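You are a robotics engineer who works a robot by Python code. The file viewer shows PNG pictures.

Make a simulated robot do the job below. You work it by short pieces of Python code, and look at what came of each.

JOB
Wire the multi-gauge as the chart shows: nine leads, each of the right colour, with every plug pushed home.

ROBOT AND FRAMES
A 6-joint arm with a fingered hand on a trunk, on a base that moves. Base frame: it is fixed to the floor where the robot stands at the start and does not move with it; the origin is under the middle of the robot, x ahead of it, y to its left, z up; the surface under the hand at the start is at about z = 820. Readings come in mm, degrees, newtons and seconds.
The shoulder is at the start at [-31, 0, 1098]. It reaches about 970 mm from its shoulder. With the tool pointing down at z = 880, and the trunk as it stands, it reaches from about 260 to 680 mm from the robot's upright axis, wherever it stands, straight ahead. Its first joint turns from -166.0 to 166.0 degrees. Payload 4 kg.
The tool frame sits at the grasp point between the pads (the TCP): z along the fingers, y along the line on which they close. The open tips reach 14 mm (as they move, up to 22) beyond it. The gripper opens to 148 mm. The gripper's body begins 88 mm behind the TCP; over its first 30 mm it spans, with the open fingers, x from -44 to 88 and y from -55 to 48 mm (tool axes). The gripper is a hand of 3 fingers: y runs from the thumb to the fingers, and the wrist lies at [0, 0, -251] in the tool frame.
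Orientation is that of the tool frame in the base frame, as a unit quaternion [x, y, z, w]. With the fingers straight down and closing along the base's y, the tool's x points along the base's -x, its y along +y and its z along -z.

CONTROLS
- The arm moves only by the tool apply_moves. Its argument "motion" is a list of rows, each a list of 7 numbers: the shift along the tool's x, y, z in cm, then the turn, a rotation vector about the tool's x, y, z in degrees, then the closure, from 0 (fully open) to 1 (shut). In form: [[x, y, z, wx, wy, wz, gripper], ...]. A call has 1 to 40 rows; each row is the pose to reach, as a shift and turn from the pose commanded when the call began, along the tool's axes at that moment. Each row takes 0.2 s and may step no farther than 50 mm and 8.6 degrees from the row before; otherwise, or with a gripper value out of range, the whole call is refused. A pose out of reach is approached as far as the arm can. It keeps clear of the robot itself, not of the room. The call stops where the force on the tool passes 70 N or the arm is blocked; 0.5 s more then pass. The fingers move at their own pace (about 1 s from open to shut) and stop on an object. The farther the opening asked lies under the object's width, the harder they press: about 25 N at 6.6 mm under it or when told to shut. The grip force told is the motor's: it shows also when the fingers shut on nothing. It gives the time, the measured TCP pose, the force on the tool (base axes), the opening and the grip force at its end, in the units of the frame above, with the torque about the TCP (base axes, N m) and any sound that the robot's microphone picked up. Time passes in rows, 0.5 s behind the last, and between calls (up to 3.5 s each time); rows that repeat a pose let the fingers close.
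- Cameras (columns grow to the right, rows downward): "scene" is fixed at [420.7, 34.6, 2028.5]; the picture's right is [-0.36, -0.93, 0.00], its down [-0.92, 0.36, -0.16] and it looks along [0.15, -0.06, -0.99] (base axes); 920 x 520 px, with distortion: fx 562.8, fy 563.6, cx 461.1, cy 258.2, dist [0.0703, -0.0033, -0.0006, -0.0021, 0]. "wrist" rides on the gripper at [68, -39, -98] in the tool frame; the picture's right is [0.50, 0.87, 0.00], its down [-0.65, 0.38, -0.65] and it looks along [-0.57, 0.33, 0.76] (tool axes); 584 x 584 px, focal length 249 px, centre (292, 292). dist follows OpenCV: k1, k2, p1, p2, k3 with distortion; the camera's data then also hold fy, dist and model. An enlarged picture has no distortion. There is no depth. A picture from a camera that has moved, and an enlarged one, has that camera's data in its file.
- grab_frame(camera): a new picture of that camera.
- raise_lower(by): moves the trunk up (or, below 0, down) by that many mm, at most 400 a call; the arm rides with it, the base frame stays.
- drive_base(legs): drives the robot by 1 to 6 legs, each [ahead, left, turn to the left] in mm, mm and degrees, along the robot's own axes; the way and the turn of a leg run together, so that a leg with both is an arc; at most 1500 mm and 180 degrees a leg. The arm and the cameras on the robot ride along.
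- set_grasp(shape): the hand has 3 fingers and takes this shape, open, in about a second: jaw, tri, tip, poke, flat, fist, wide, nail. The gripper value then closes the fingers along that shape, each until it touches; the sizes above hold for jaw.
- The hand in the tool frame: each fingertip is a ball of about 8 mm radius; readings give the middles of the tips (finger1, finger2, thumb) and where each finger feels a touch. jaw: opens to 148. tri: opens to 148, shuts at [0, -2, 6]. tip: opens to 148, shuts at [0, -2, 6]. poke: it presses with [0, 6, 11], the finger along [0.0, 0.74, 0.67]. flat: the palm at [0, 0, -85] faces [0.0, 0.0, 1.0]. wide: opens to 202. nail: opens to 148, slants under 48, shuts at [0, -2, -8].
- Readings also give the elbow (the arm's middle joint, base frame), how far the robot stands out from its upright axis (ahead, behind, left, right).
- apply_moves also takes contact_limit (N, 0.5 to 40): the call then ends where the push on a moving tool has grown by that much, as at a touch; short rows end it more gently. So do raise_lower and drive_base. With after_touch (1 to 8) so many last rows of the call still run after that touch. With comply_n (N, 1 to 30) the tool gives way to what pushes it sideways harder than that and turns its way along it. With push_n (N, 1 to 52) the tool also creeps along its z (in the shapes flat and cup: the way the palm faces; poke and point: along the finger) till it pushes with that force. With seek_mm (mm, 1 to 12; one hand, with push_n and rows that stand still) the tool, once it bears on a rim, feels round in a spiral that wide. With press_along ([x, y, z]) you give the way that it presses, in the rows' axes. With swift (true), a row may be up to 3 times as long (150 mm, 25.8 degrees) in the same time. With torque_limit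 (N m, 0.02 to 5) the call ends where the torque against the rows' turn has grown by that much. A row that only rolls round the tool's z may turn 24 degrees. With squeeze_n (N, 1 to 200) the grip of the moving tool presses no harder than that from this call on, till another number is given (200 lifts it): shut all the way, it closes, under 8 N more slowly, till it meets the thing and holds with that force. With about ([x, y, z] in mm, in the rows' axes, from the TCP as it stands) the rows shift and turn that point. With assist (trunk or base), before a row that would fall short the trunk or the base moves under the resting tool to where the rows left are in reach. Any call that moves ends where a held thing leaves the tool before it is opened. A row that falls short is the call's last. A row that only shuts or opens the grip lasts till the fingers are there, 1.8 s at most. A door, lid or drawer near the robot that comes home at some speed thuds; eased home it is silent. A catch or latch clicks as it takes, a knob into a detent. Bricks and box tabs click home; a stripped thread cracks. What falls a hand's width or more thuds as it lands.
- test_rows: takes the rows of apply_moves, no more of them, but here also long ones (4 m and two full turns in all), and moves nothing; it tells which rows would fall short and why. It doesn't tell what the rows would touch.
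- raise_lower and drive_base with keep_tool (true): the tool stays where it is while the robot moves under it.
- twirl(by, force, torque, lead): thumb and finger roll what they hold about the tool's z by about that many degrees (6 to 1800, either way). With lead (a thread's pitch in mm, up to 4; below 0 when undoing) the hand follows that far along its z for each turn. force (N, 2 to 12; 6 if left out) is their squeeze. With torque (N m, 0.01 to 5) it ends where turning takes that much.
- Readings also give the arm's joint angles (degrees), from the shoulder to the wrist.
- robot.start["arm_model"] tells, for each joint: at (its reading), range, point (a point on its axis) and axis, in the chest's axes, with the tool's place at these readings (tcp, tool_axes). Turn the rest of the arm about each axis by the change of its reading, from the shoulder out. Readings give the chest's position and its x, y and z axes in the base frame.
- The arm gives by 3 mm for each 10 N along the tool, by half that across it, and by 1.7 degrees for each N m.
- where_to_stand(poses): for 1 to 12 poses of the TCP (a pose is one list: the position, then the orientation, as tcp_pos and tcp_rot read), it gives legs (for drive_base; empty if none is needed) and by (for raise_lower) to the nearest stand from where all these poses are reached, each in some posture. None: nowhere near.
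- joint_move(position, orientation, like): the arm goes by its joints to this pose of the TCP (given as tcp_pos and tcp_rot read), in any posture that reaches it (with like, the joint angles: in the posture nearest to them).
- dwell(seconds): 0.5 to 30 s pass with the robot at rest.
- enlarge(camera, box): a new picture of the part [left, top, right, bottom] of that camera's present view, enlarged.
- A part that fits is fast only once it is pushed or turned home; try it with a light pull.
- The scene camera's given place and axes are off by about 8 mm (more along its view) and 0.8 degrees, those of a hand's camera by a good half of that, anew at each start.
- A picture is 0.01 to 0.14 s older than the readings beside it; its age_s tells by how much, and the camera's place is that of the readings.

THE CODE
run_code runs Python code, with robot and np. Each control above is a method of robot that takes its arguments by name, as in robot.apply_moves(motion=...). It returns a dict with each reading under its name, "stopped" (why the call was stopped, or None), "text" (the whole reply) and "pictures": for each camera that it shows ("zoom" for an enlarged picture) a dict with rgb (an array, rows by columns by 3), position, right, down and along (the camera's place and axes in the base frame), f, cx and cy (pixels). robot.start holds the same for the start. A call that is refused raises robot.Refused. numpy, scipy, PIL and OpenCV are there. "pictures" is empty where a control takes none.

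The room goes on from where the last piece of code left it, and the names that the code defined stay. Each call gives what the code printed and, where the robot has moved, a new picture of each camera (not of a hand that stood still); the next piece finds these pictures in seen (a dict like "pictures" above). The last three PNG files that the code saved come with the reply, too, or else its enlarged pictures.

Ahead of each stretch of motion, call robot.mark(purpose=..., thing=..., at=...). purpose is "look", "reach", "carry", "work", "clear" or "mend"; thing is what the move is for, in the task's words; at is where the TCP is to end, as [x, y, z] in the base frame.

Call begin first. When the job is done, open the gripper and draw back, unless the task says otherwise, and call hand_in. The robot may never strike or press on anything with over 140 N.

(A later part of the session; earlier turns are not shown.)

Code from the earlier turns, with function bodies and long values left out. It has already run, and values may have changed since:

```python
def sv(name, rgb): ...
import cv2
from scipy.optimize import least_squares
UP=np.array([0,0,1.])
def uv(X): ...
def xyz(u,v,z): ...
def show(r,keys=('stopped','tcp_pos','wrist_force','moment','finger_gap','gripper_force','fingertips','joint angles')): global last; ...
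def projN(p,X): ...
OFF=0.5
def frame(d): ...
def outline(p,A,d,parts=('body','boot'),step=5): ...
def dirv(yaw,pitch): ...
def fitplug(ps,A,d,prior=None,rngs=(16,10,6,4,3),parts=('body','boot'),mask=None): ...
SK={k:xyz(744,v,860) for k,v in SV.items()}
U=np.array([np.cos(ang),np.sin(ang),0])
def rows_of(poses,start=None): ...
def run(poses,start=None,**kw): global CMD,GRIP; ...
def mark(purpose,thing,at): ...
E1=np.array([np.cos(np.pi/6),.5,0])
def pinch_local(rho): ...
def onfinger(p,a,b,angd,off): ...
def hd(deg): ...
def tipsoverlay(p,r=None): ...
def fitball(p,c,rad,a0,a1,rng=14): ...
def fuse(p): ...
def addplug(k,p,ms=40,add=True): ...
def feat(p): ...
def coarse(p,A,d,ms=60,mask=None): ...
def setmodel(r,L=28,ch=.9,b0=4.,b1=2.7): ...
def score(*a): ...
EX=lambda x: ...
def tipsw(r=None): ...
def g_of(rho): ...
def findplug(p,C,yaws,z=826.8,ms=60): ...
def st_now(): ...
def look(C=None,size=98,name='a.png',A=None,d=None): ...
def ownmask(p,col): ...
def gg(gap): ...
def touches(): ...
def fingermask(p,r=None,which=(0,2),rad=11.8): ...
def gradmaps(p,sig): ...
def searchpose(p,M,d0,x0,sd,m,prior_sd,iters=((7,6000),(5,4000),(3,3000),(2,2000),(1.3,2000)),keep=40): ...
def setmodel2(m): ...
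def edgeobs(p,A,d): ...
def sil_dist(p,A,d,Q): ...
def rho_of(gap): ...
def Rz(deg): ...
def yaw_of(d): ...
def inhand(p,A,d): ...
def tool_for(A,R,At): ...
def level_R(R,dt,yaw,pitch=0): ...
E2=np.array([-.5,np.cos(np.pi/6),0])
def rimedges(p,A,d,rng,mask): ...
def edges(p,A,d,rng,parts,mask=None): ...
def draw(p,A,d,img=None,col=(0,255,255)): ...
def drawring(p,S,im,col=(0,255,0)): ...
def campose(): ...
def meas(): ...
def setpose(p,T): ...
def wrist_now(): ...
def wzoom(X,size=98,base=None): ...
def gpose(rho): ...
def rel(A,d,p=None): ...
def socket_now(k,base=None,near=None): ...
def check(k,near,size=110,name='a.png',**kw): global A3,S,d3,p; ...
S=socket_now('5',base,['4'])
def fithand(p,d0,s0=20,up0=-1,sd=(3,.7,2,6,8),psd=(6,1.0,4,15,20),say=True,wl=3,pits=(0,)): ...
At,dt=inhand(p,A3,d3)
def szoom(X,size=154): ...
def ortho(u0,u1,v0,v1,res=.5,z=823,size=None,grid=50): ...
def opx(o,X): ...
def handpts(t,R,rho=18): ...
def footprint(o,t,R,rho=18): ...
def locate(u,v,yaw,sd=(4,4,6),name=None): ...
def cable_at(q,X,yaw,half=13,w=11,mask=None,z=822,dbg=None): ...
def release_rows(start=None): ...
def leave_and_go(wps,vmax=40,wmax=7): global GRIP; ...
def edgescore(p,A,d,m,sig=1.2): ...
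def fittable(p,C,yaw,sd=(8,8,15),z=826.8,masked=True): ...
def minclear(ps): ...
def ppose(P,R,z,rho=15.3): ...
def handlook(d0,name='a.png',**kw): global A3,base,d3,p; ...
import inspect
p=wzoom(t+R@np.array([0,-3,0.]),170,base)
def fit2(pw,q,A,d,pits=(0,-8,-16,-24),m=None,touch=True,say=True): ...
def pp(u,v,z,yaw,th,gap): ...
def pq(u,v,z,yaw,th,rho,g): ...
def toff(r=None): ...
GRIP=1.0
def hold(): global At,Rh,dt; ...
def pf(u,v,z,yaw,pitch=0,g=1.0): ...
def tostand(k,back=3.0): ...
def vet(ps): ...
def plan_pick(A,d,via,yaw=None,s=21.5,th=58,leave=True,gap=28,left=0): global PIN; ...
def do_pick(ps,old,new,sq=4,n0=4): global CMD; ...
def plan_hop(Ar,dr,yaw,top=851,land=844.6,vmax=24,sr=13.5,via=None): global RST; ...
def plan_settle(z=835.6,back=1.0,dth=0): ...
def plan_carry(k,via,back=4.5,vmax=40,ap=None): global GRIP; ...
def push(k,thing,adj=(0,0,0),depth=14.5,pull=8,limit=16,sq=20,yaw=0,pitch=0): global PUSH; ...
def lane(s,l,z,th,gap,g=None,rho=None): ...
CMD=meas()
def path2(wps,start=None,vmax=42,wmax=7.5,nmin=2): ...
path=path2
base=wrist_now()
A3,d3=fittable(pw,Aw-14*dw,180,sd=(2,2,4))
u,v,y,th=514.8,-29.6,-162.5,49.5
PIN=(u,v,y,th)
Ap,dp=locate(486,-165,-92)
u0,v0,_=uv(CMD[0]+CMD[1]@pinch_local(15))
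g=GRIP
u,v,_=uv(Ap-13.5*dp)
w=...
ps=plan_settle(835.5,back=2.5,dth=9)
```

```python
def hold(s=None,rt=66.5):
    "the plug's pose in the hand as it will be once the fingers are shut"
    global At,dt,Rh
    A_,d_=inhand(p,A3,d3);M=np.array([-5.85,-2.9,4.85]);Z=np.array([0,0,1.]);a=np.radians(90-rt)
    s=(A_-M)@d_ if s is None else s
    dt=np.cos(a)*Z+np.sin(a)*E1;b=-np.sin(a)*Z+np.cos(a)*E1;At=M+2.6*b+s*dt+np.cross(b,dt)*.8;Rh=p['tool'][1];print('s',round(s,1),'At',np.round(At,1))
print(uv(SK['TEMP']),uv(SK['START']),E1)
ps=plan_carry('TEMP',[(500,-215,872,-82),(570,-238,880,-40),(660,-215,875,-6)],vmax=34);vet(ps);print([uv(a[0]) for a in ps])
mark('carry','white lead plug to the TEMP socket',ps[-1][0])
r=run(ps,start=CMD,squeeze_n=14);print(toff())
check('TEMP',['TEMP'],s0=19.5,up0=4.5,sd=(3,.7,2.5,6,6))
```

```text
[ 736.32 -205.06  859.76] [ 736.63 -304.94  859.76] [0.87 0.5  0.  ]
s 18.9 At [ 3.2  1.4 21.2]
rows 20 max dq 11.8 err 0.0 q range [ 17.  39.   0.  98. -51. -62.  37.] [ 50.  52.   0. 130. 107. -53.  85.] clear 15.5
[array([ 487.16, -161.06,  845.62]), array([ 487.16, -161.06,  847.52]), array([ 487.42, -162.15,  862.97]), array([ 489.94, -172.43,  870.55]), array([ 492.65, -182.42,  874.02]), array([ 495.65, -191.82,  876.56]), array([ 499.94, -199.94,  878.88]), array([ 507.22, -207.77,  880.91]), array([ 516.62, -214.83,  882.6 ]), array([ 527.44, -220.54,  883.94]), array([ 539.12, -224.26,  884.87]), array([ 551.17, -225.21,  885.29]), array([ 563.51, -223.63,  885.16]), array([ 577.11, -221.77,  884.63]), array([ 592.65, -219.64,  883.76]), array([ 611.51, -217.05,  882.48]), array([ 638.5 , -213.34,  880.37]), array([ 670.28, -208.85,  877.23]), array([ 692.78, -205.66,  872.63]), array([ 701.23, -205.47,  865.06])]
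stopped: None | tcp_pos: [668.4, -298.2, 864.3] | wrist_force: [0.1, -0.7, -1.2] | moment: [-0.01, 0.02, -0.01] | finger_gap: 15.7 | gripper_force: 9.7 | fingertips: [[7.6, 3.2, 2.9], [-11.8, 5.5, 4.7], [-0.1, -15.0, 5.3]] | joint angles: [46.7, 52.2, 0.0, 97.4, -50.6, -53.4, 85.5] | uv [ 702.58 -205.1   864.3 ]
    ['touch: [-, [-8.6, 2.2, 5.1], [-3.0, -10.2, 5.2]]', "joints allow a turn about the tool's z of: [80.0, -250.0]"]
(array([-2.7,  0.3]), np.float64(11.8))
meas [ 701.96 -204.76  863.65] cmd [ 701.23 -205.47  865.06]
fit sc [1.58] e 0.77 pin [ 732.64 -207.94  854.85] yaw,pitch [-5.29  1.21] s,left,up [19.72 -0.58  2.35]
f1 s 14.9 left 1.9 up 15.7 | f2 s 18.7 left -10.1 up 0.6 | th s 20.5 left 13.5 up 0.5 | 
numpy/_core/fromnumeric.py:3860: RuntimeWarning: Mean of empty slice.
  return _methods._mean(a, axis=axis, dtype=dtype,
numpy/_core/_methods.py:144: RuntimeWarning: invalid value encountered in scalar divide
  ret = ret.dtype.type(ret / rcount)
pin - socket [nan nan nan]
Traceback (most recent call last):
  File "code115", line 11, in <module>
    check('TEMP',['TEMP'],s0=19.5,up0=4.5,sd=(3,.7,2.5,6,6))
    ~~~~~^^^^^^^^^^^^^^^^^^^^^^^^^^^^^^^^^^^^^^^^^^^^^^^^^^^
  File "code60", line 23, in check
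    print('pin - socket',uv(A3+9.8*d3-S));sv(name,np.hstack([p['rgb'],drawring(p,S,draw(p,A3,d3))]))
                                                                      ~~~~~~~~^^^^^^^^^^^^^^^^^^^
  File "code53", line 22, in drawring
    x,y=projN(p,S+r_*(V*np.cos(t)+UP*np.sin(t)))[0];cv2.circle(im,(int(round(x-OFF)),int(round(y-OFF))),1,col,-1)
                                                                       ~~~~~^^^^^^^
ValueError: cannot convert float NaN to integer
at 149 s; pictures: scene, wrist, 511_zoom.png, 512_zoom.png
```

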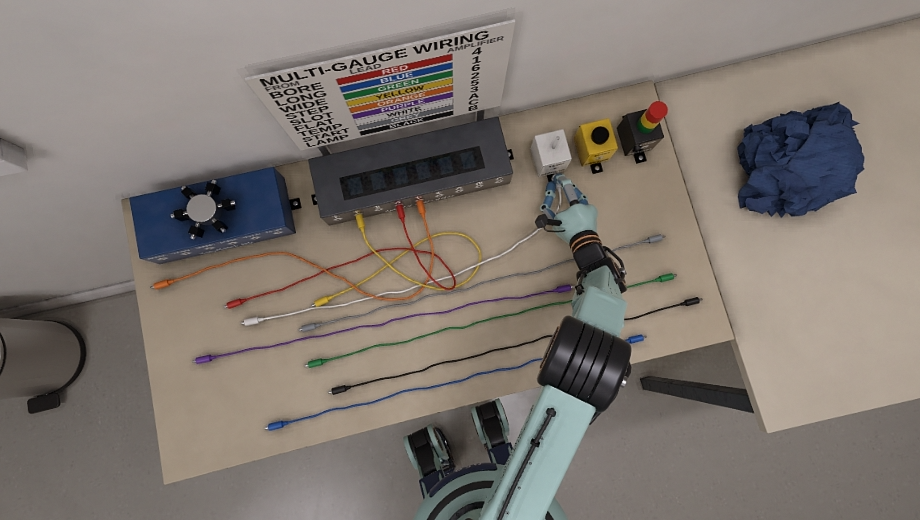

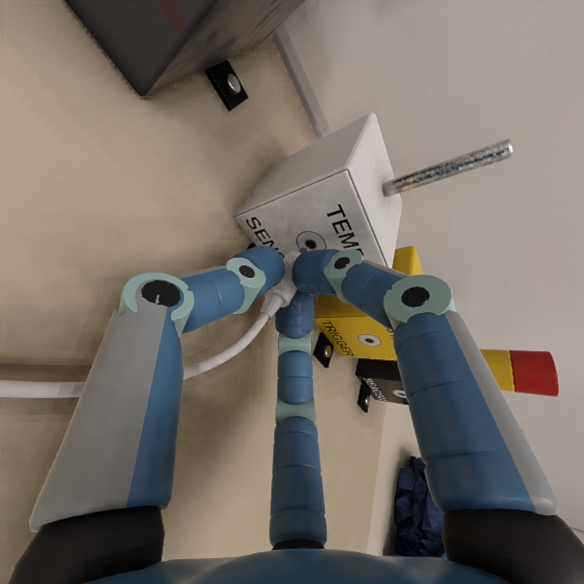

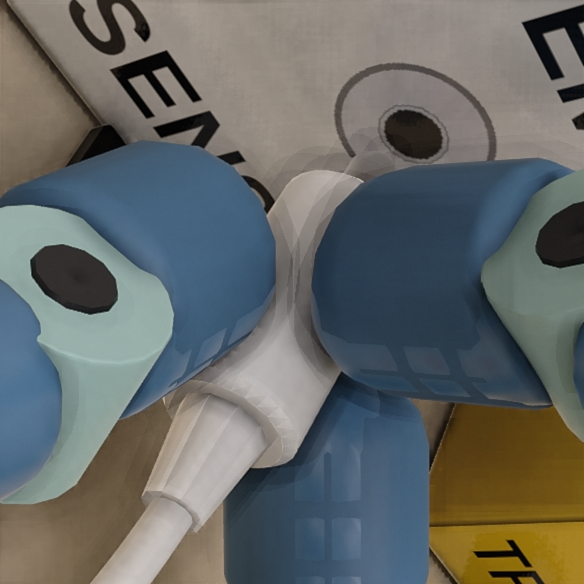

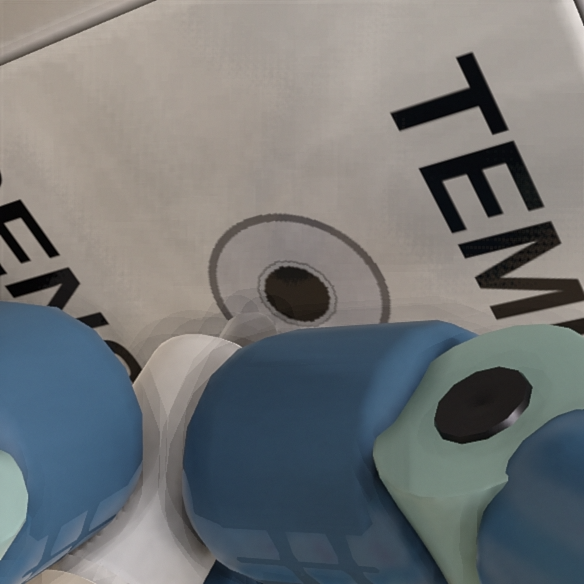

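```python
def ray(p,xy,X0,n):
    "point of the plane (X0,n) that shows at pixel xy"
    a=np.cross(UP,n) if abs(n[2])<.9 else U;b=np.cross(n,a)
    s=least_squares(lambda x:projN(p,X0+x[0]*a+x[1]*b)[0]-xy,[0,0]);return X0+s.x[0]*a+s.x[1]*b
def holefind(k,base=None,size=60):
    q=wzoom(SK[k],size,base);g=q['rgb'].astype(float).mean(2);c=projN(q,SK[k])[0]-OFF
    sc=q['f']/((SK[k]-q['position'])@q['along'])
    Y,X=np.mgrid[:g.shape[0],:g.shape[1]];near=np.hypot(X-c[0],Y-c[1])<6.5*sc
    th=(np.percentile(g[near],3)+np.percentile(g[near],75))/2
    n,lab,st,cen=cv2.connectedComponentsWithStats(cv2.morphologyEx(((g<th)&near).astype(np.uint8),cv2.MORPH_OPEN,np.ones((7,7),np.uint8)))
    i=1+np.argmin([np.hypot(*(cen[j]-c))+(1e3 if st[j,4]<4*sc*sc else 0) for j in range(1,n)])
    S=ray(q,cen[i]+OFF,SK[k],U);print('hole',k,uv(S),'shift',uv(S-SK[k]),'area mm2',round(st[i,4]/sc**2,1));return S,q
S,qh=holefind('TEMP',base)
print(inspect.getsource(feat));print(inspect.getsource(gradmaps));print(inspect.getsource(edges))
en=np.clip((p['rgb'].astype(float)-90)*2.6,0,255).astype(np.uint8)
sv('a.png',np.hstack([en,drawring(p,S,draw(p,A3,d3))]))
```

```text
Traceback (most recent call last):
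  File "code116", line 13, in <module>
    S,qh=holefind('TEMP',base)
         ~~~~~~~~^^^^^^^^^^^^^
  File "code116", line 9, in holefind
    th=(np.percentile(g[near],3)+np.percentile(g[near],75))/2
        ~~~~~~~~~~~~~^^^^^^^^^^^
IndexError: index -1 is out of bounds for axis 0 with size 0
at 149 s; pictures: 514_zoom.png
```

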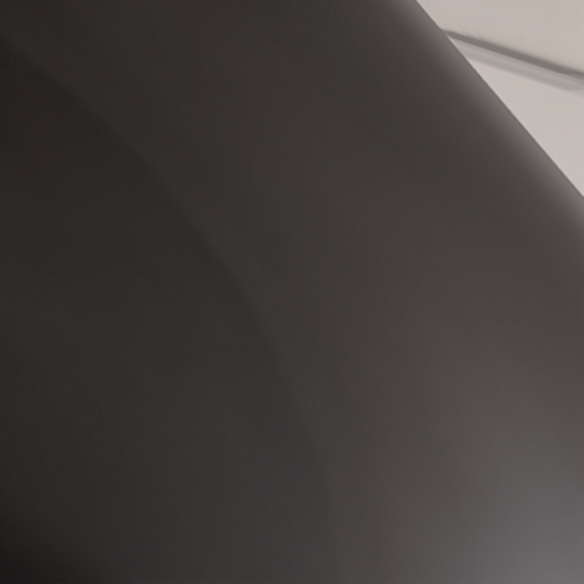

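```python
base=wrist_now()
S,qh=holefind('TEMP',base)
t,R=base['tool'];p=wzoom(t+R@np.array([-3,-2,13.]),110,base)
en=np.clip((p['rgb'].astype(float)-90)*2.6,0,255).astype(np.uint8)
sv('a.png',np.hstack([en,drawring(p,S,draw(p,A3,d3))]))
```

```text
hole TEMP [ 736.32 -204.97  859.95] shift [0.   0.08 0.19] area mm2 24.7
at 149 s; pictures: a.png
```

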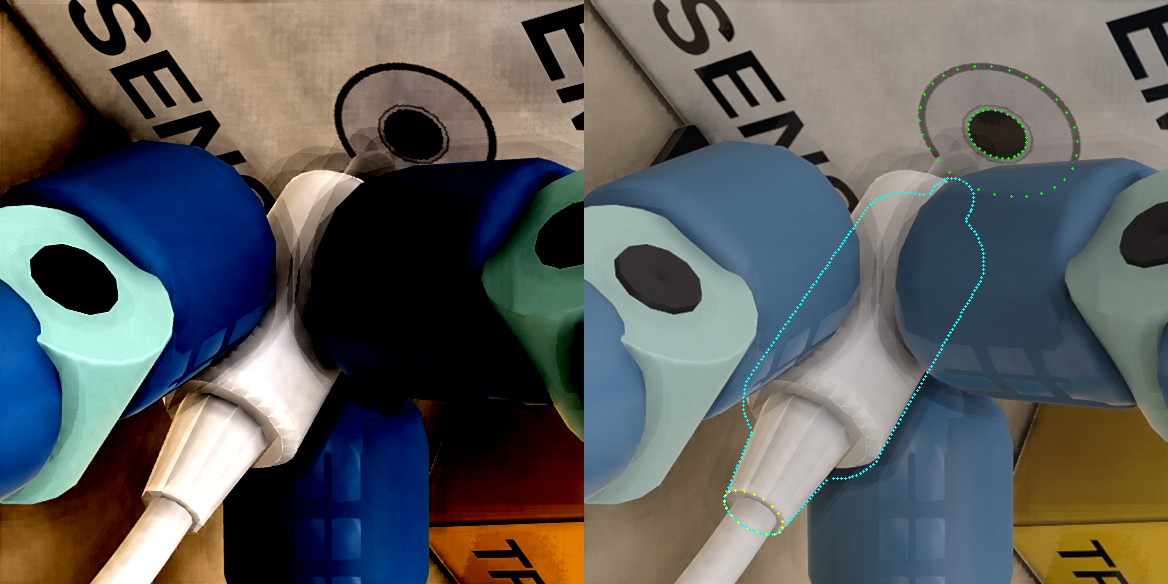

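```python
def manfit(p,pts,A,d,wl=3):
    "fit the plug so that its outline passes through the given pixels"
    t,R=p['tool'];T=np.array(last['fingertips']);mid=(T[1]+T[2])/2;M=t+R@(mid-E2*(mid@E2)-E1*2.7+[0,0,1])
    Q=np.array(pts,float)+OFF;x=np.r_[A,np.arctan2(d[1],d[0]),np.arcsin(d[2])]
    for it in range(12):
        d=dirv(*x[3:]);a,b=frame(d);O=outline(p,x[:3],d,('body','boot','pin'),1)
        P=projN(p,x[:3]-O[:,:1]*d+O[:,1:2]*a+O[:,2:3]*b);O=O[np.linalg.norm(P[None]-Q[:,None],axis=2).argmin(1)]
        def f(x):
            d=dirv(*x[3:]);a,b=frame(d);P=projN(p,x[:3]-O[:,:1]*d+O[:,1:2]*a+O[:,2:3]*b)
            return np.r_[((P-Q)*O[:,3:]).sum(1),((x[:3]-M)@a)*wl]
        s=least_squares(f,x,x_scale=[1,1,1,.05,.05]);x=s.x
    A,d=x[:3],dirv(*x[3:]);a,b=frame(d)
    print('rms px',round(np.sqrt(np.mean(s.fun**2)),2),'pin',uv(A+9.8*d),'yaw,pitch',np.array([yaw_of(d),np.degrees(np.arcsin(d[2]))]),'s,left,up',np.array([(A-M)@d,(A-M)@a,(A-M)@b]));return A,d
pts=[(290,185),(305,174),(320,170),(340,172),(360,180),(272,212),(280,198),(335,375),(315,413),(297,447),(275,466),(258,467),(290,458),(163,402),(160,450),(150,478),(235,483),(215,508)]
A0=A3+xyz(.5,2,1.5);A4,d4=manfit(p,pts,A0,dirv(np.arctan2(hd(-3)[1],hd(-3)[0]),0))
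m=fingermask(p)
A5,d5,e=fitplug([p],A4,d4,prior=lambda A,d:np.array([((A-A4)@frame(d)[0])*2]),rngs=(4,3),parts=('body','boot','rim'),mask=m)
print(uv(A5+9.8*d5),yaw_of(d5),np.degrees(np.arcsin(d5[2])),e);rel(A4,d4,p);rel(A5,d5,p)
print(uv(A4+9.8*d4-S),uv(A5+9.8*d5-S))
sv('a.png',np.hstack([drawring(p,S,draw(p,A4,d4)),drawring(p,S,draw(p,A5,d5))]))
```

```text
rms px 2.51 pin [ 733.59 -204.82  858.69] yaw,pitch [0.45 8.53] s,left,up [21.11 -0.41  2.26]
[ 732.27 -204.46  858.45] -1.7971719616097646 4.536088971338264 0.5026810363398118
f1 s 13.9 left 1.3 up 15.0 | f2 s 20.8 left -10.3 up 0.7 | th s 20.3 left 13.3 up 0.5 | 
f1 s 13.6 left -0.1 up 13.4 | f2 s 19.0 left -11.8 up -1.4 | th s 19.4 left 11.8 up -1.5 | 
[-2.73  0.15 -1.26] [-4.04  0.52 -1.5 ]
at 149 s; pictures: a.png
```

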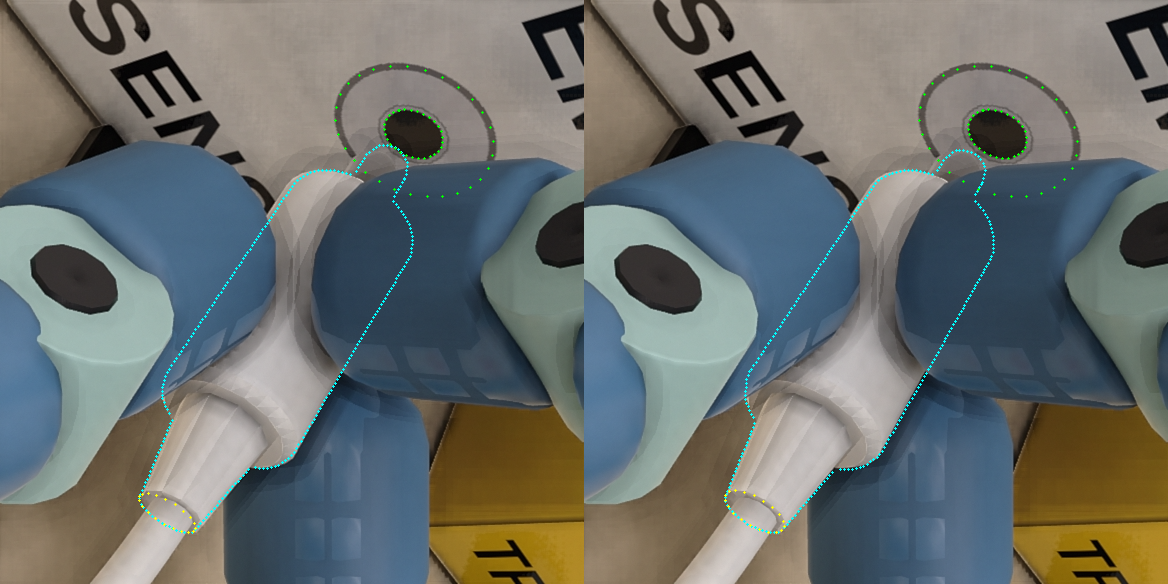

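```python
A3,d3=A5,d5
r=push('TEMP','white lead plug, press into the TEMP socket',pull=7.2)
def after(name='a.png'):
    "picture of the seated plug with the expected outline"
    global base,p2
    base=wrist_now();t,R=base['tool'];p2=wzoom(t+R@np.array([-3,-2,13.]),110,base);A_,d_=inhand(p,A3,d3);m=fingermask(p2)
    A,d,e=fitplug([p2],t+R@A_,R@d_,prior=lambda A,d:np.array([((A-t-R@A_)@frame(d)[0])*3]),rngs=(7,5,3),parts=('body','boot','rim'),mask=m)
    print('pin - socket',uv(A+9.8*d-S),'e',round(e,2),'meas-cmd',uv(t-CMD[0]));sv(name,np.hstack([p2['rgb'],drawring(p2,S,draw(p2,A,d))]))
after()
o=ortho(300,800,-490,730,res=.8);sv('map.png',o['im'])
```

```text
stopped: None | tcp_pos: [680.4, -300.7, 869.4] | wrist_force: [4.0, -0.8, 1.9] | moment: [0.02, -0.11, -0.01] | finger_gap: 16.1 | gripper_force: 20.0 | fingertips: [[5.7, 1.4, 1.8], [-11.2, 6.6, 4.1], [0.2, -13.6, 4.9]] | joint angles: [46.3, 51.3, 0.0, 93.3, -58.0, -47.5, 92.8] | uv [ 714.81 -205.95  869.4 ]
    ['mean force: [2.76, -0.75, 2.43]', 'touch: [[2.2, 0.6, 8.5], [-8.7, 2.0, 4.0], [-2.5, -10.2, 3.7]]', "joints allow a turn about the tool's z of: [80.0, -260.0]", 'heard: snap']
force uvz [ 4.07 -0.25  1.9 ] (array([0.1, 0.2]), np.float64(11.6))
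pin - socket [8.72 0.41 0.27] e 0.55 meas-cmd [ 2.25  0.53 -0.7 ]
at 152 s; pictures: scene, wrist, a.png, map.png
```

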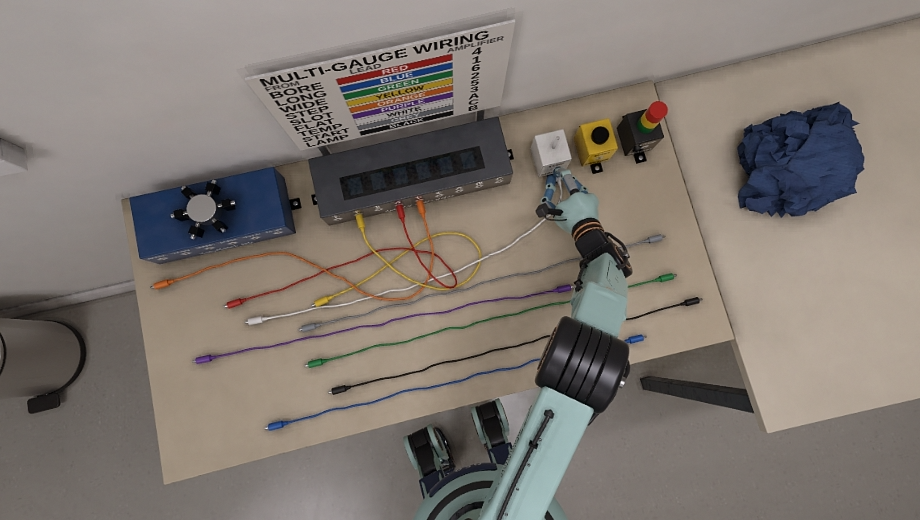

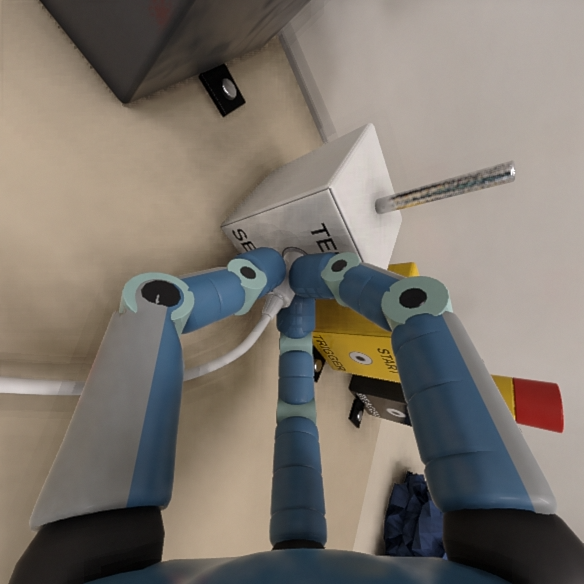

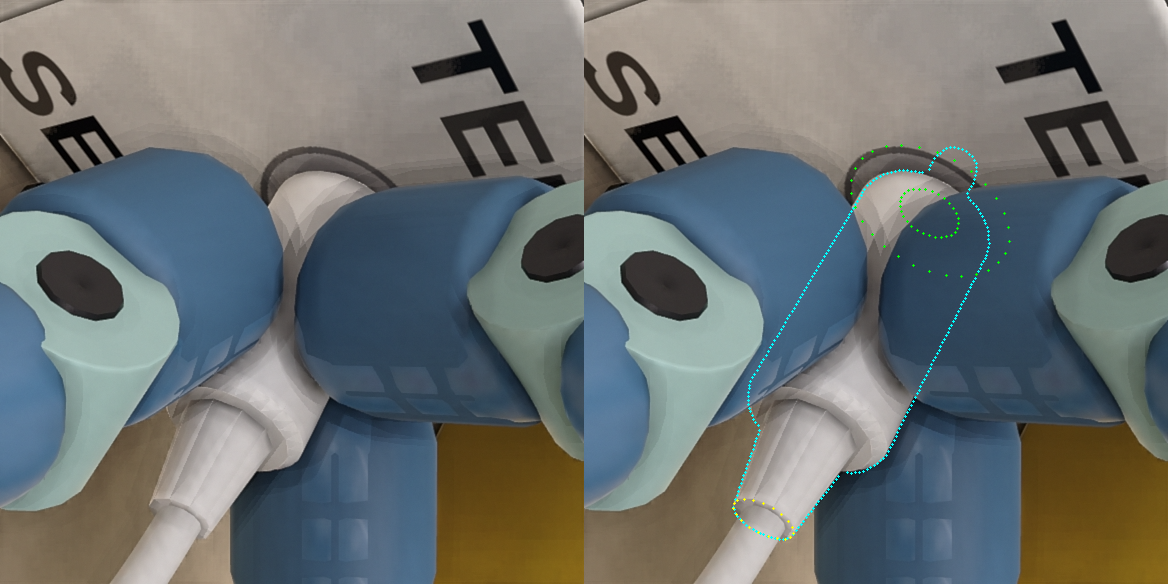

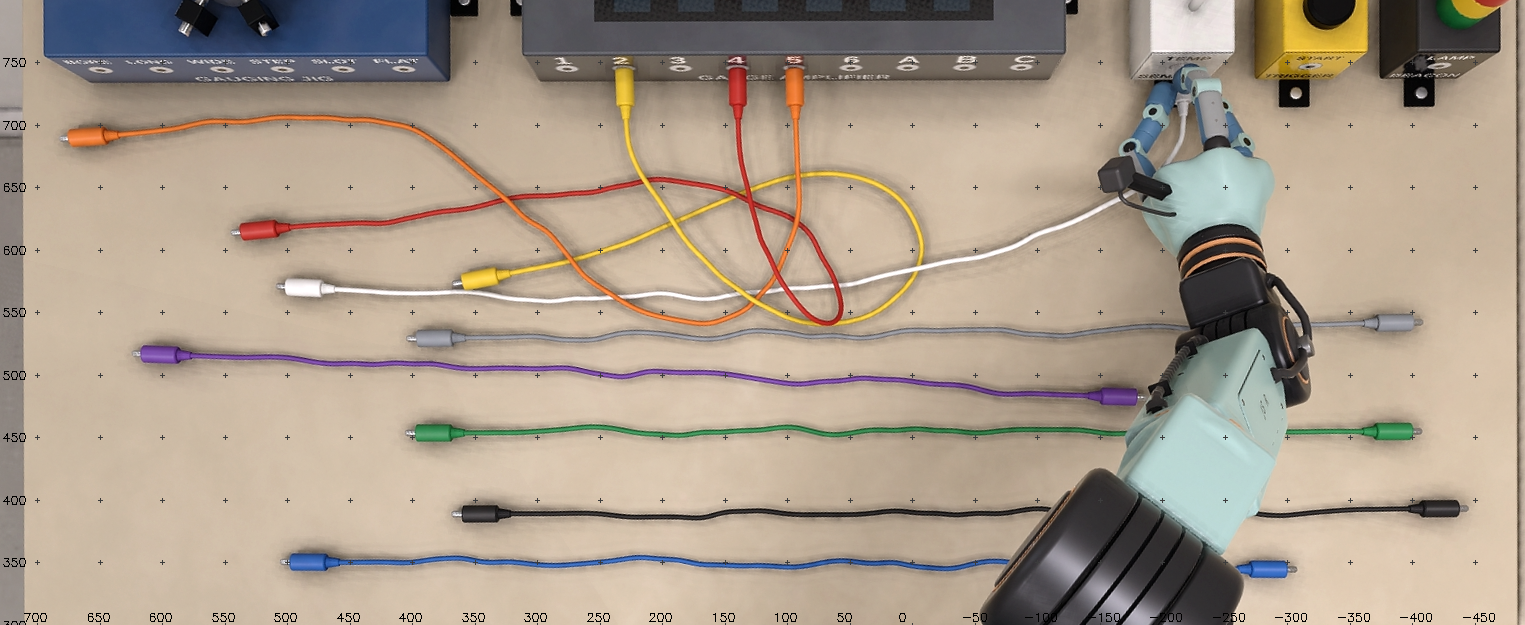

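```python
Aw,dw=locate(570,487,88,name='b.png');Agl,dgl=locate(454,383,90)
ps=plan_pick(Aw,dw,[pp(630,-110,915,18,58,29),pp(572,300,905,76,58,29)],s=21.5);vet(ps);print(robot.test_rows(motion=rows_of(ps,CMD))['text'][:200])
r=do_pick(ps,'white lead plug in the TEMP socket','white lead, other plug')
handlook(dw,s0=21,up0=0)
```

```text
plug front [570.61 498.96 826.8 ] yaw 87.4 sc 2.11 e 0.51
plug front [453.91 395.88 826.8 ] yaw 90.3 sc 3.39 e 0.63
rows 29 max dq 5.8 err 0.0 q range [ -8.  32.   0.  94. -94. -60.  86.] [ 49.  51.   0. 119. -58. -47.  93.] clear -1.6
every row is in reach
fingertips at the last pose, as now bent (base frame): [[627.0, 400.0, 843.0], [639.0, 394.0, 831.0], [615.0, 398.0, 830.0]]
stopped: None | tcp_pos: [662.8, -301.0, 891.7] | wrist_force: [0.0, 0.0, 0.1] | moment: [0.01, 0.0, -0.01] | finger_gap: 29.2 | gripper_force: 0.1 | fingertips: [[17.5, 10.7, 5.1], [-18.6, 10.5, 4.8], [0.3, -22.5, 5.9]] | joint angles: [47.7, 47.4, 0.0, 97.2, -59.7, -48.0, 93.6] | uv [ 697.41 -208.63  891.7 ]
    ["joints allow a turn about the tool's z of: [80.0, -260.0]"]
stopped: None | tcp_pos: [629.3, 395.4, 839.2] | wrist_force: [0.1, -0.1, -0.2] | moment: [-0.01, -0.02, 0.01] | finger_gap: 12.6 | gripper_force: 3.3 | fingertips: [[8.3, 5.4, 3.8], [-13.7, 9.6, 6.2], [0.0, -12.4, 6.3]] | joint angles: [-7.9, 47.2, 0.0, 101.5, -87.6, -52.9, 86.9] | uv [570.07 476.85 839.2 ]
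    ['touch: [-, [-10.7, 2.2, 6.2], [-3.4, -8.2, 5.5]]', "joints allow a turn about the tool's z of: [80.0, -260.0]"]
(array([1.6, 0.8]), np.float64(13.0))
meas [569.51 476.23 838.82] cmd [569.57 476.37 836.44]
fit sc [1.88] e 0.53 pin [570.9  506.73 827.74] yaw,pitch [87.34 -1.05] s,left,up [19.49 -0.02  1.22]
f1 s 12.6 left -0.6 up 17.1 | f2 s 19.2 left -15.2 up 1.2 | th s 18.7 left 10.7 up 2.0 |
at 159 s; pictures: scene, wrist, b.png, a.png
```

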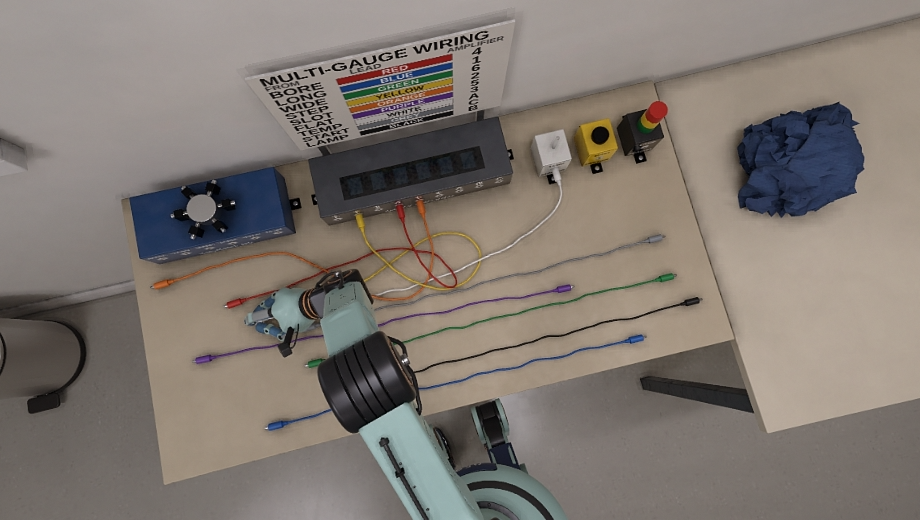

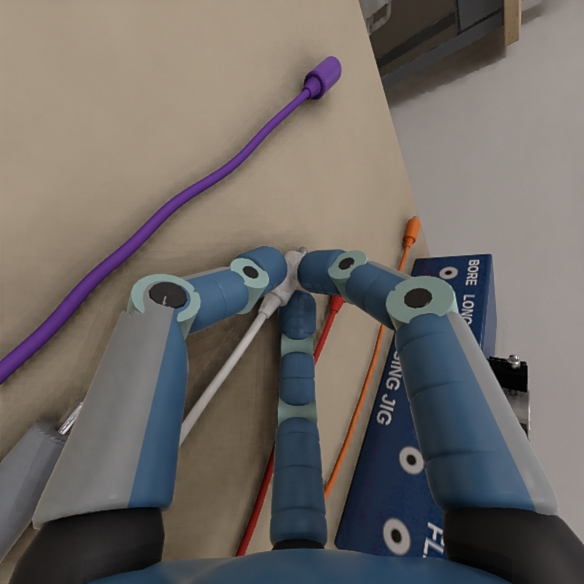

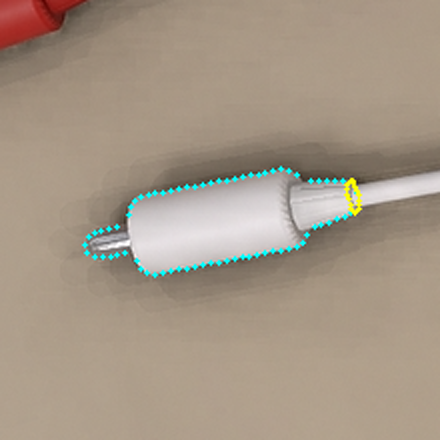

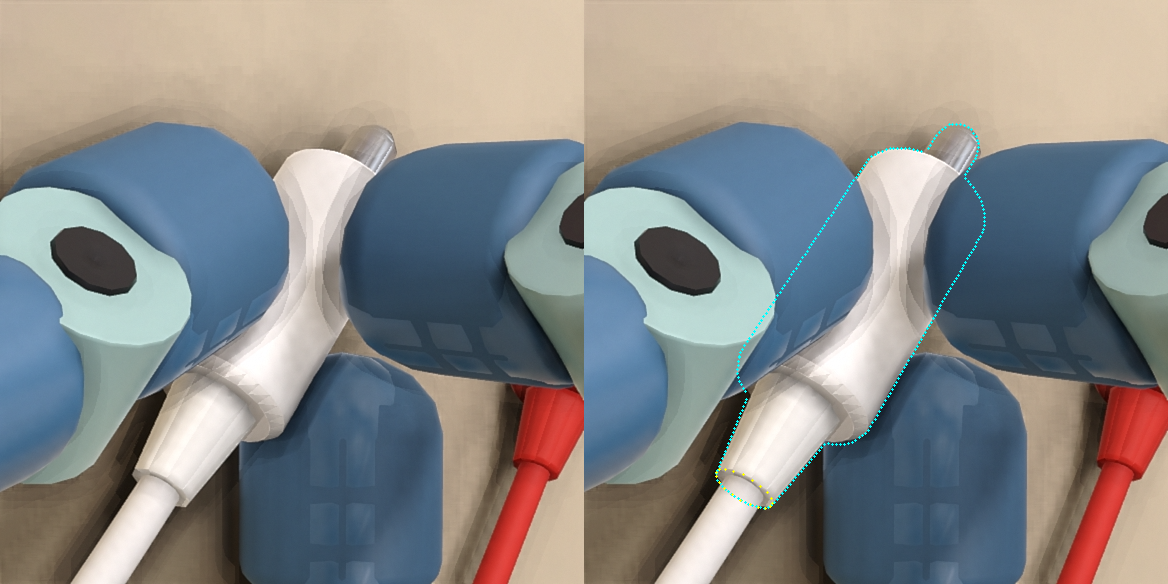

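```python
u0,v0,y0,th=PIN;g=GRIP
u,v,_=uv(Agl-13.5*dgl);RST=(u,v,104,58)
w=[pq(u0-1.5,v0,841,y0+1,58,15,g),pq(535,468,855,99,58,15,g),pq(485,435,857,108,58,15,g),pq(u+1.5,v+5,850.5,105,58,15,g)]
dip=pq(u0,v0,825.2,y0,58,15,g)
ps=[dip]+path(w,start=dip[:2],vmax=21,wmax=5)+[pq(u,v,846,104,58,15,g),pq(u,v,844.3,104,58,15,g)]
vet(ps)
mark('carry','white lead plug, rest it on the green plug for a deeper grip',ps[-1][0])
r=run(ps,start=CMD,squeeze_n=4.2);print(toff())
handlook(hd(104),s0=19.5,up0=1,pits=(0,8),sd=(3,.7,2,8,6))
sv('a.png',np.hstack([p['rgb'],draw(p,Agl,dgl,draw(p,A3,d3),(255,0,255))]))
```

```text
rows 14 max dq 4.7 err 0.0 q range [  -8.   40.    0.  101. -109.  -62.   76.] [  1.  48.   0. 117. -87. -53.  90.] clear 113.2
stopped: None | tcp_pos: [500.6, 317.3, 855.1] | wrist_force: [-0.5, -0.3, -0.1] | moment: [0.04, 0.01, -0.01] | finger_gap: 13.6 | gripper_force: 4.4 | fingertips: [[6.7, 3.8, 2.9], [-11.8, 7.9, 5.0], [-0.4, -13.4, 5.8]] | joint angles: [1.2, 40.4, 0.0, 116.6, -106.0, -61.4, 75.7] | uv [453.11 382.07 855.1 ]
    ['touch: [-, [-10.2, 1.7, 5.7], [-3.4, -9.4, 6.5]]', "joints allow a turn about the tool's z of: [90.0, -240.0]"]
(array([4. , 2.4]), np.float64(12.1))
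meas [452.47 381.81 855.02] cmd [454.26 381.3  853.84]
fit sc [1.8 1.8] e 0.56 pin [444.19 411.35 844.25] yaw,pitch [105.14   0.74] s,left,up [20.38  0.3   0.17]
f1 s 14.2 left -0.3 up 16.1 | f2 s 20.0 left -13.0 up 3.2 | th s 19.5 left 11.1 up 2.1 |
at 162 s; pictures: scene, wrist, a.png
```

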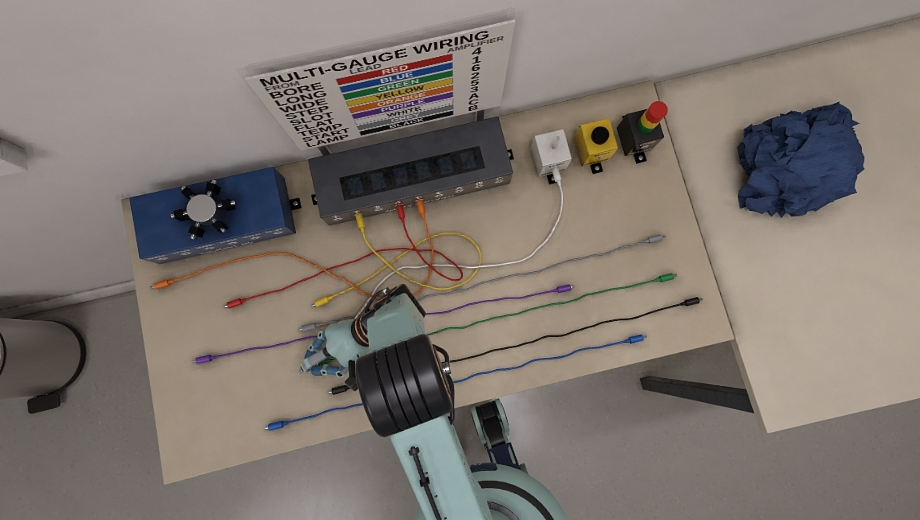

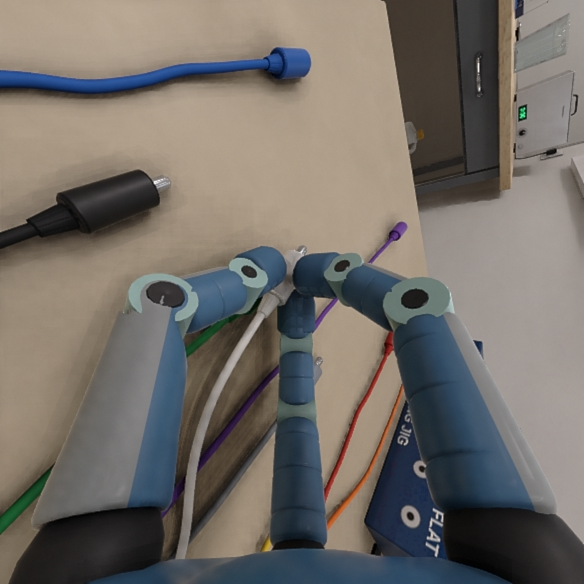

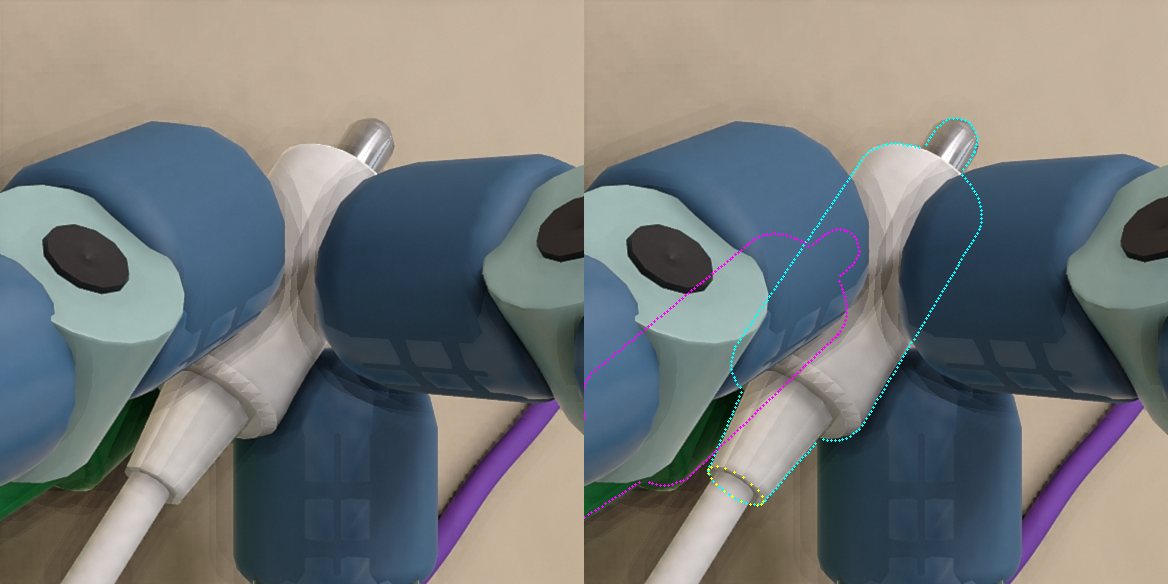

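```python
def plan_settle(z=835.6,back=1.0,dth=0,left=0):
    u,v,yaw,th=RST;b=uv(hd(yaw));l=uv(hd(yaw+90));z0=uv(CMD[0]+CMD[1]@pinch_local(15))[2]
    return [pq(u-b[0]*back*f+l[0]*left*min(1,f*3),v-b[1]*back*f+l[1]*left*min(1,f*3),z0+(z-z0)*f,yaw,th+dth*f,15,GRIP) for f in (.3,.6,.85,1)]
def settle(thing,Ar,dr,**kw):
    ps=plan_settle(**kw);mark('work',thing+', slide the fingers lower on it',ps[-1][0])
    r=run(ps,start=CMD,squeeze_n=2);print(toff())
    handlook(d3*[1,1,0]/np.hypot(*d3[:2]),s0=21,up0=5,sd=(3,.7,2.5,6,6),pits=(0,6))
    sv('a.png',np.hstack([p['rgb'],draw(p,Ar,dr,draw(p,A3,d3),(255,0,255))]))
settle('white lead plug',Agl,dgl,z=835.3,left=-1.5,dth=2)
```

```text
stopped: None | tcp_pos: [501.2, 314.9, 847.4] | wrist_force: [0.1, -0.3, 4.0] | moment: [0.01, -0.02, -0.03] | finger_gap: 13.3 | gripper_force: 2.9 | fingertips: [[8.9, 4.6, 4.6], [-11.3, 10.1, 5.0], [0.8, -14.4, 4.8]] | joint angles: [2.0, 42.7, 0.0, 115.8, -105.1, -62.8, 73.9] | uv [454.02 379.77 847.4 ]
    ['touch: [[4.2, 2.4, 7.4], [-7.8, 4.5, 4.7], [-2.8, -7.7, 4.5]]', "joints allow a turn about the tool's z of: [90.0, -240.0]"]
(array([-0.7, -0.7]), np.float64(13.7))
meas [453.68 379.65 846.69] cmd [456.03 380.37 844.8 ]
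fit sc [1.82 1.82] e 0.72 pin [444.37 410.02 841.48] yaw,pitch [106.42  -1.29] s,left,up [20.91  0.41  5.64]
f1 s 13.2 left -0.2 up 11.1 | f2 s 20.5 left -14.8 up -2.0 | th s 20.5 left 12.5 up -3.5 |
at 164 s; pictures: scene, wrist, a.png
```

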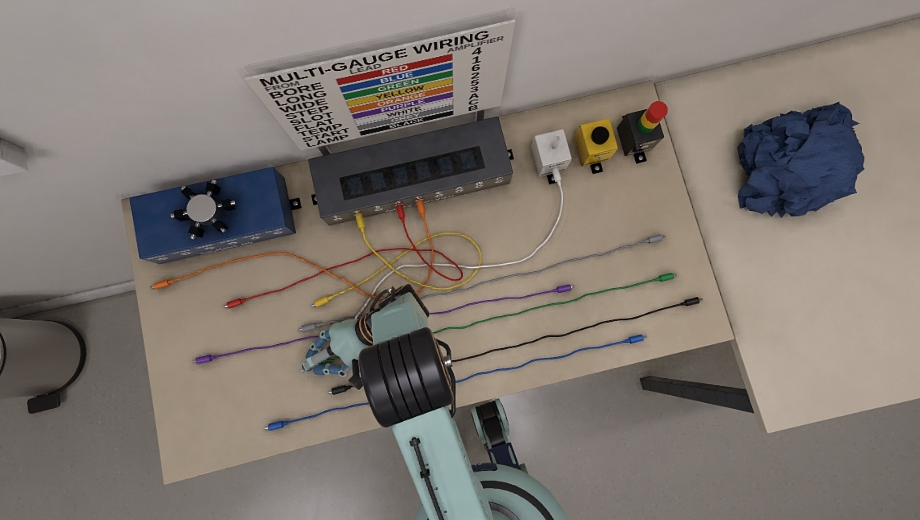

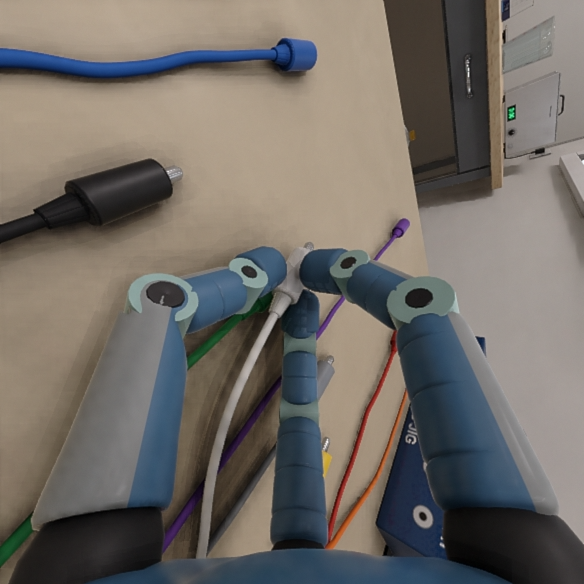

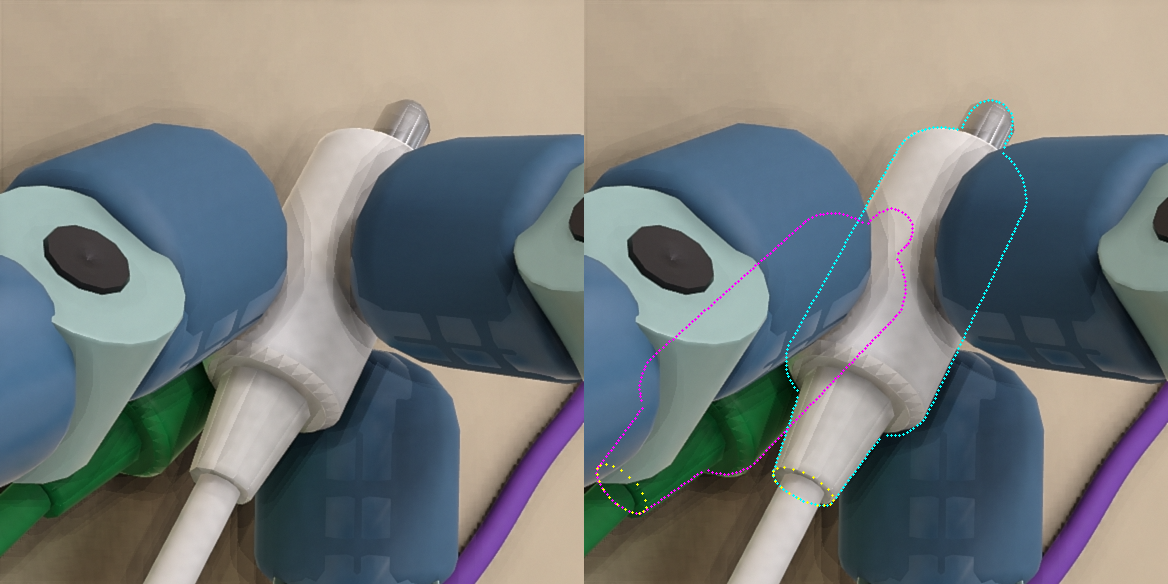

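```python
def check(k,near=None,size=110,name='a.png',**kw):
    global p,A3,d3,S,base
    base=wrist_now();t,R=base['tool'];print('meas',uv(t),'cmd',uv(CMD[0]))
    p=wzoom(t+R@np.array([-3,-2,13.]),size,base);m=fingermask(p);C=[]
    T=np.array(last['fingertips']);mid=(T[1]+T[2])/2;M=t+R@(mid-E2*(mid@E2)-E1*2.7+[0,0,1]);pr=lambda A,d:np.array([((A-M)@frame(d)[0]-.4)*3])
    k2=dict(s0=float((At-[-5.85,-2.9,4.85])@dt),up0=4.8,sd=(2,.7,1.5,4,5),psd=(4,1.0,2.5,10,15));k2.update(kw)
    for i in range(3): C.append(fithand(p,U,say=False,**k2))
    for ds in (-1.5,0,1.5):
        for pit in (-4,0,4):
            d=dirv(np.arctan2(U[1],U[0]),np.radians(pit));C.append((t+R@At+ds*U+UP*20*np.radians(pit),d))
    best=[]
    for A,d in C:
        A,d,e=fitplug([p],A,d,prior=pr,rngs=(8,5,3),parts=('body','boot','pin','rim'),mask=m);best.append((edgescore(p,A,d,m),e,A,d))
    sc,e,A3,d3=max(best,key=lambda b:b[0]);print('sc',np.round(sorted([b[0] for b in best])[::-1],2),'e',round(e,2),'yaw,pitch',round(yaw_of(d3),1),round(np.degrees(np.arcsin(d3[2])),1));rel(A3,d3,p)
    try: S,_=holefind(k,base)
    except Exception as ex: print('no hole',ex);S=SK[k]
    if near:
        S2=socket_now(k,base,near);print('by rings',uv(S2))
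        if np.isfinite(S2).all() and np.linalg.norm(S2-S)>.8: S=S2;print('rings used')
    print('pin - socket',uv(A3+9.8*d3-S));sv(name,np.hstack([p['rgb'],drawring(p,S,draw(p,A3,d3))]))
ps=plan_carry('A',[(470,370,900,88),(560,220,955,45),(660,50,920,6)]);vet(ps);print([uv(a[0]) for a in ps[-6:]])
mark('carry','white lead plug to amplifier socket A',ps[-1][0])
r=run(ps,start=CMD,squeeze_n=14);print(toff())
check('A',['6','B'])
```

```text
s 21.0 At [ 3.9  1.8 23.1]
rows 20 max dq 7.7 err 0.0 q range [   2.   23.    0.  115. -105.  -68.   67.] [ 25.  44.   0. 141. -19. -59.  76.] clear 17.1
[array([602.94,  95.24, 943.36]), array([623.36,  64.29, 933.02]), array([647.22,  37.1 , 918.17]), array([670.91,  16.56, 894.65]), array([688.75,   6.89, 875.1 ]), array([698.65,   6.44, 865.07])]
stopped: None | tcp_pos: [695.0, -89.5, 866.2] | wrist_force: [0.2, 0.5, -0.9] | moment: [0.01, 0.0, -0.02] | finger_gap: 12.2 | gripper_force: 13.8 | fingertips: [[4.8, 1.5, 1.6], [-12.5, 5.8, 4.9], [0.4, -13.7, 6.4]] | joint angles: [24.2, 43.5, 0.0, 119.1, -19.4, -58.7, 67.3] | uv [700.72   5.28 866.2 ]
    ['touch: [[-0.4, -0.7, 4.7], [-9.6, 1.8, 5.1], [-2.8, -10.2, 6.6]]', "joints allow a turn about the tool's z of: [100.0, -240.0]"]
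(array([-1.1,  3. ]), np.float64(11.7))
meas [700.36   5.15 865.59] cmd [698.65   6.44 865.07]
sc [1.53 1.53 1.53 1.39 1.32 1.16 1.14 1.14 1.13 1.1  1.08 1.06] e 0.83 yaw,pitch -3.6 0.8
f1 s 18.6 left -0.1 up 11.6 | f2 s 20.1 left -12.6 up -1.4 | th s 19.6 left 10.8 up -0.7 | 
hole A [735.78   6.99 860.01] shift [-0.    0.18  0.25] area mm2 24.5
by rings [735.78   6.88 860.01]
pin - socket [-3.51 -2.39 -1.82]
at 168 s; pictures: scene, wrist, a.png
```

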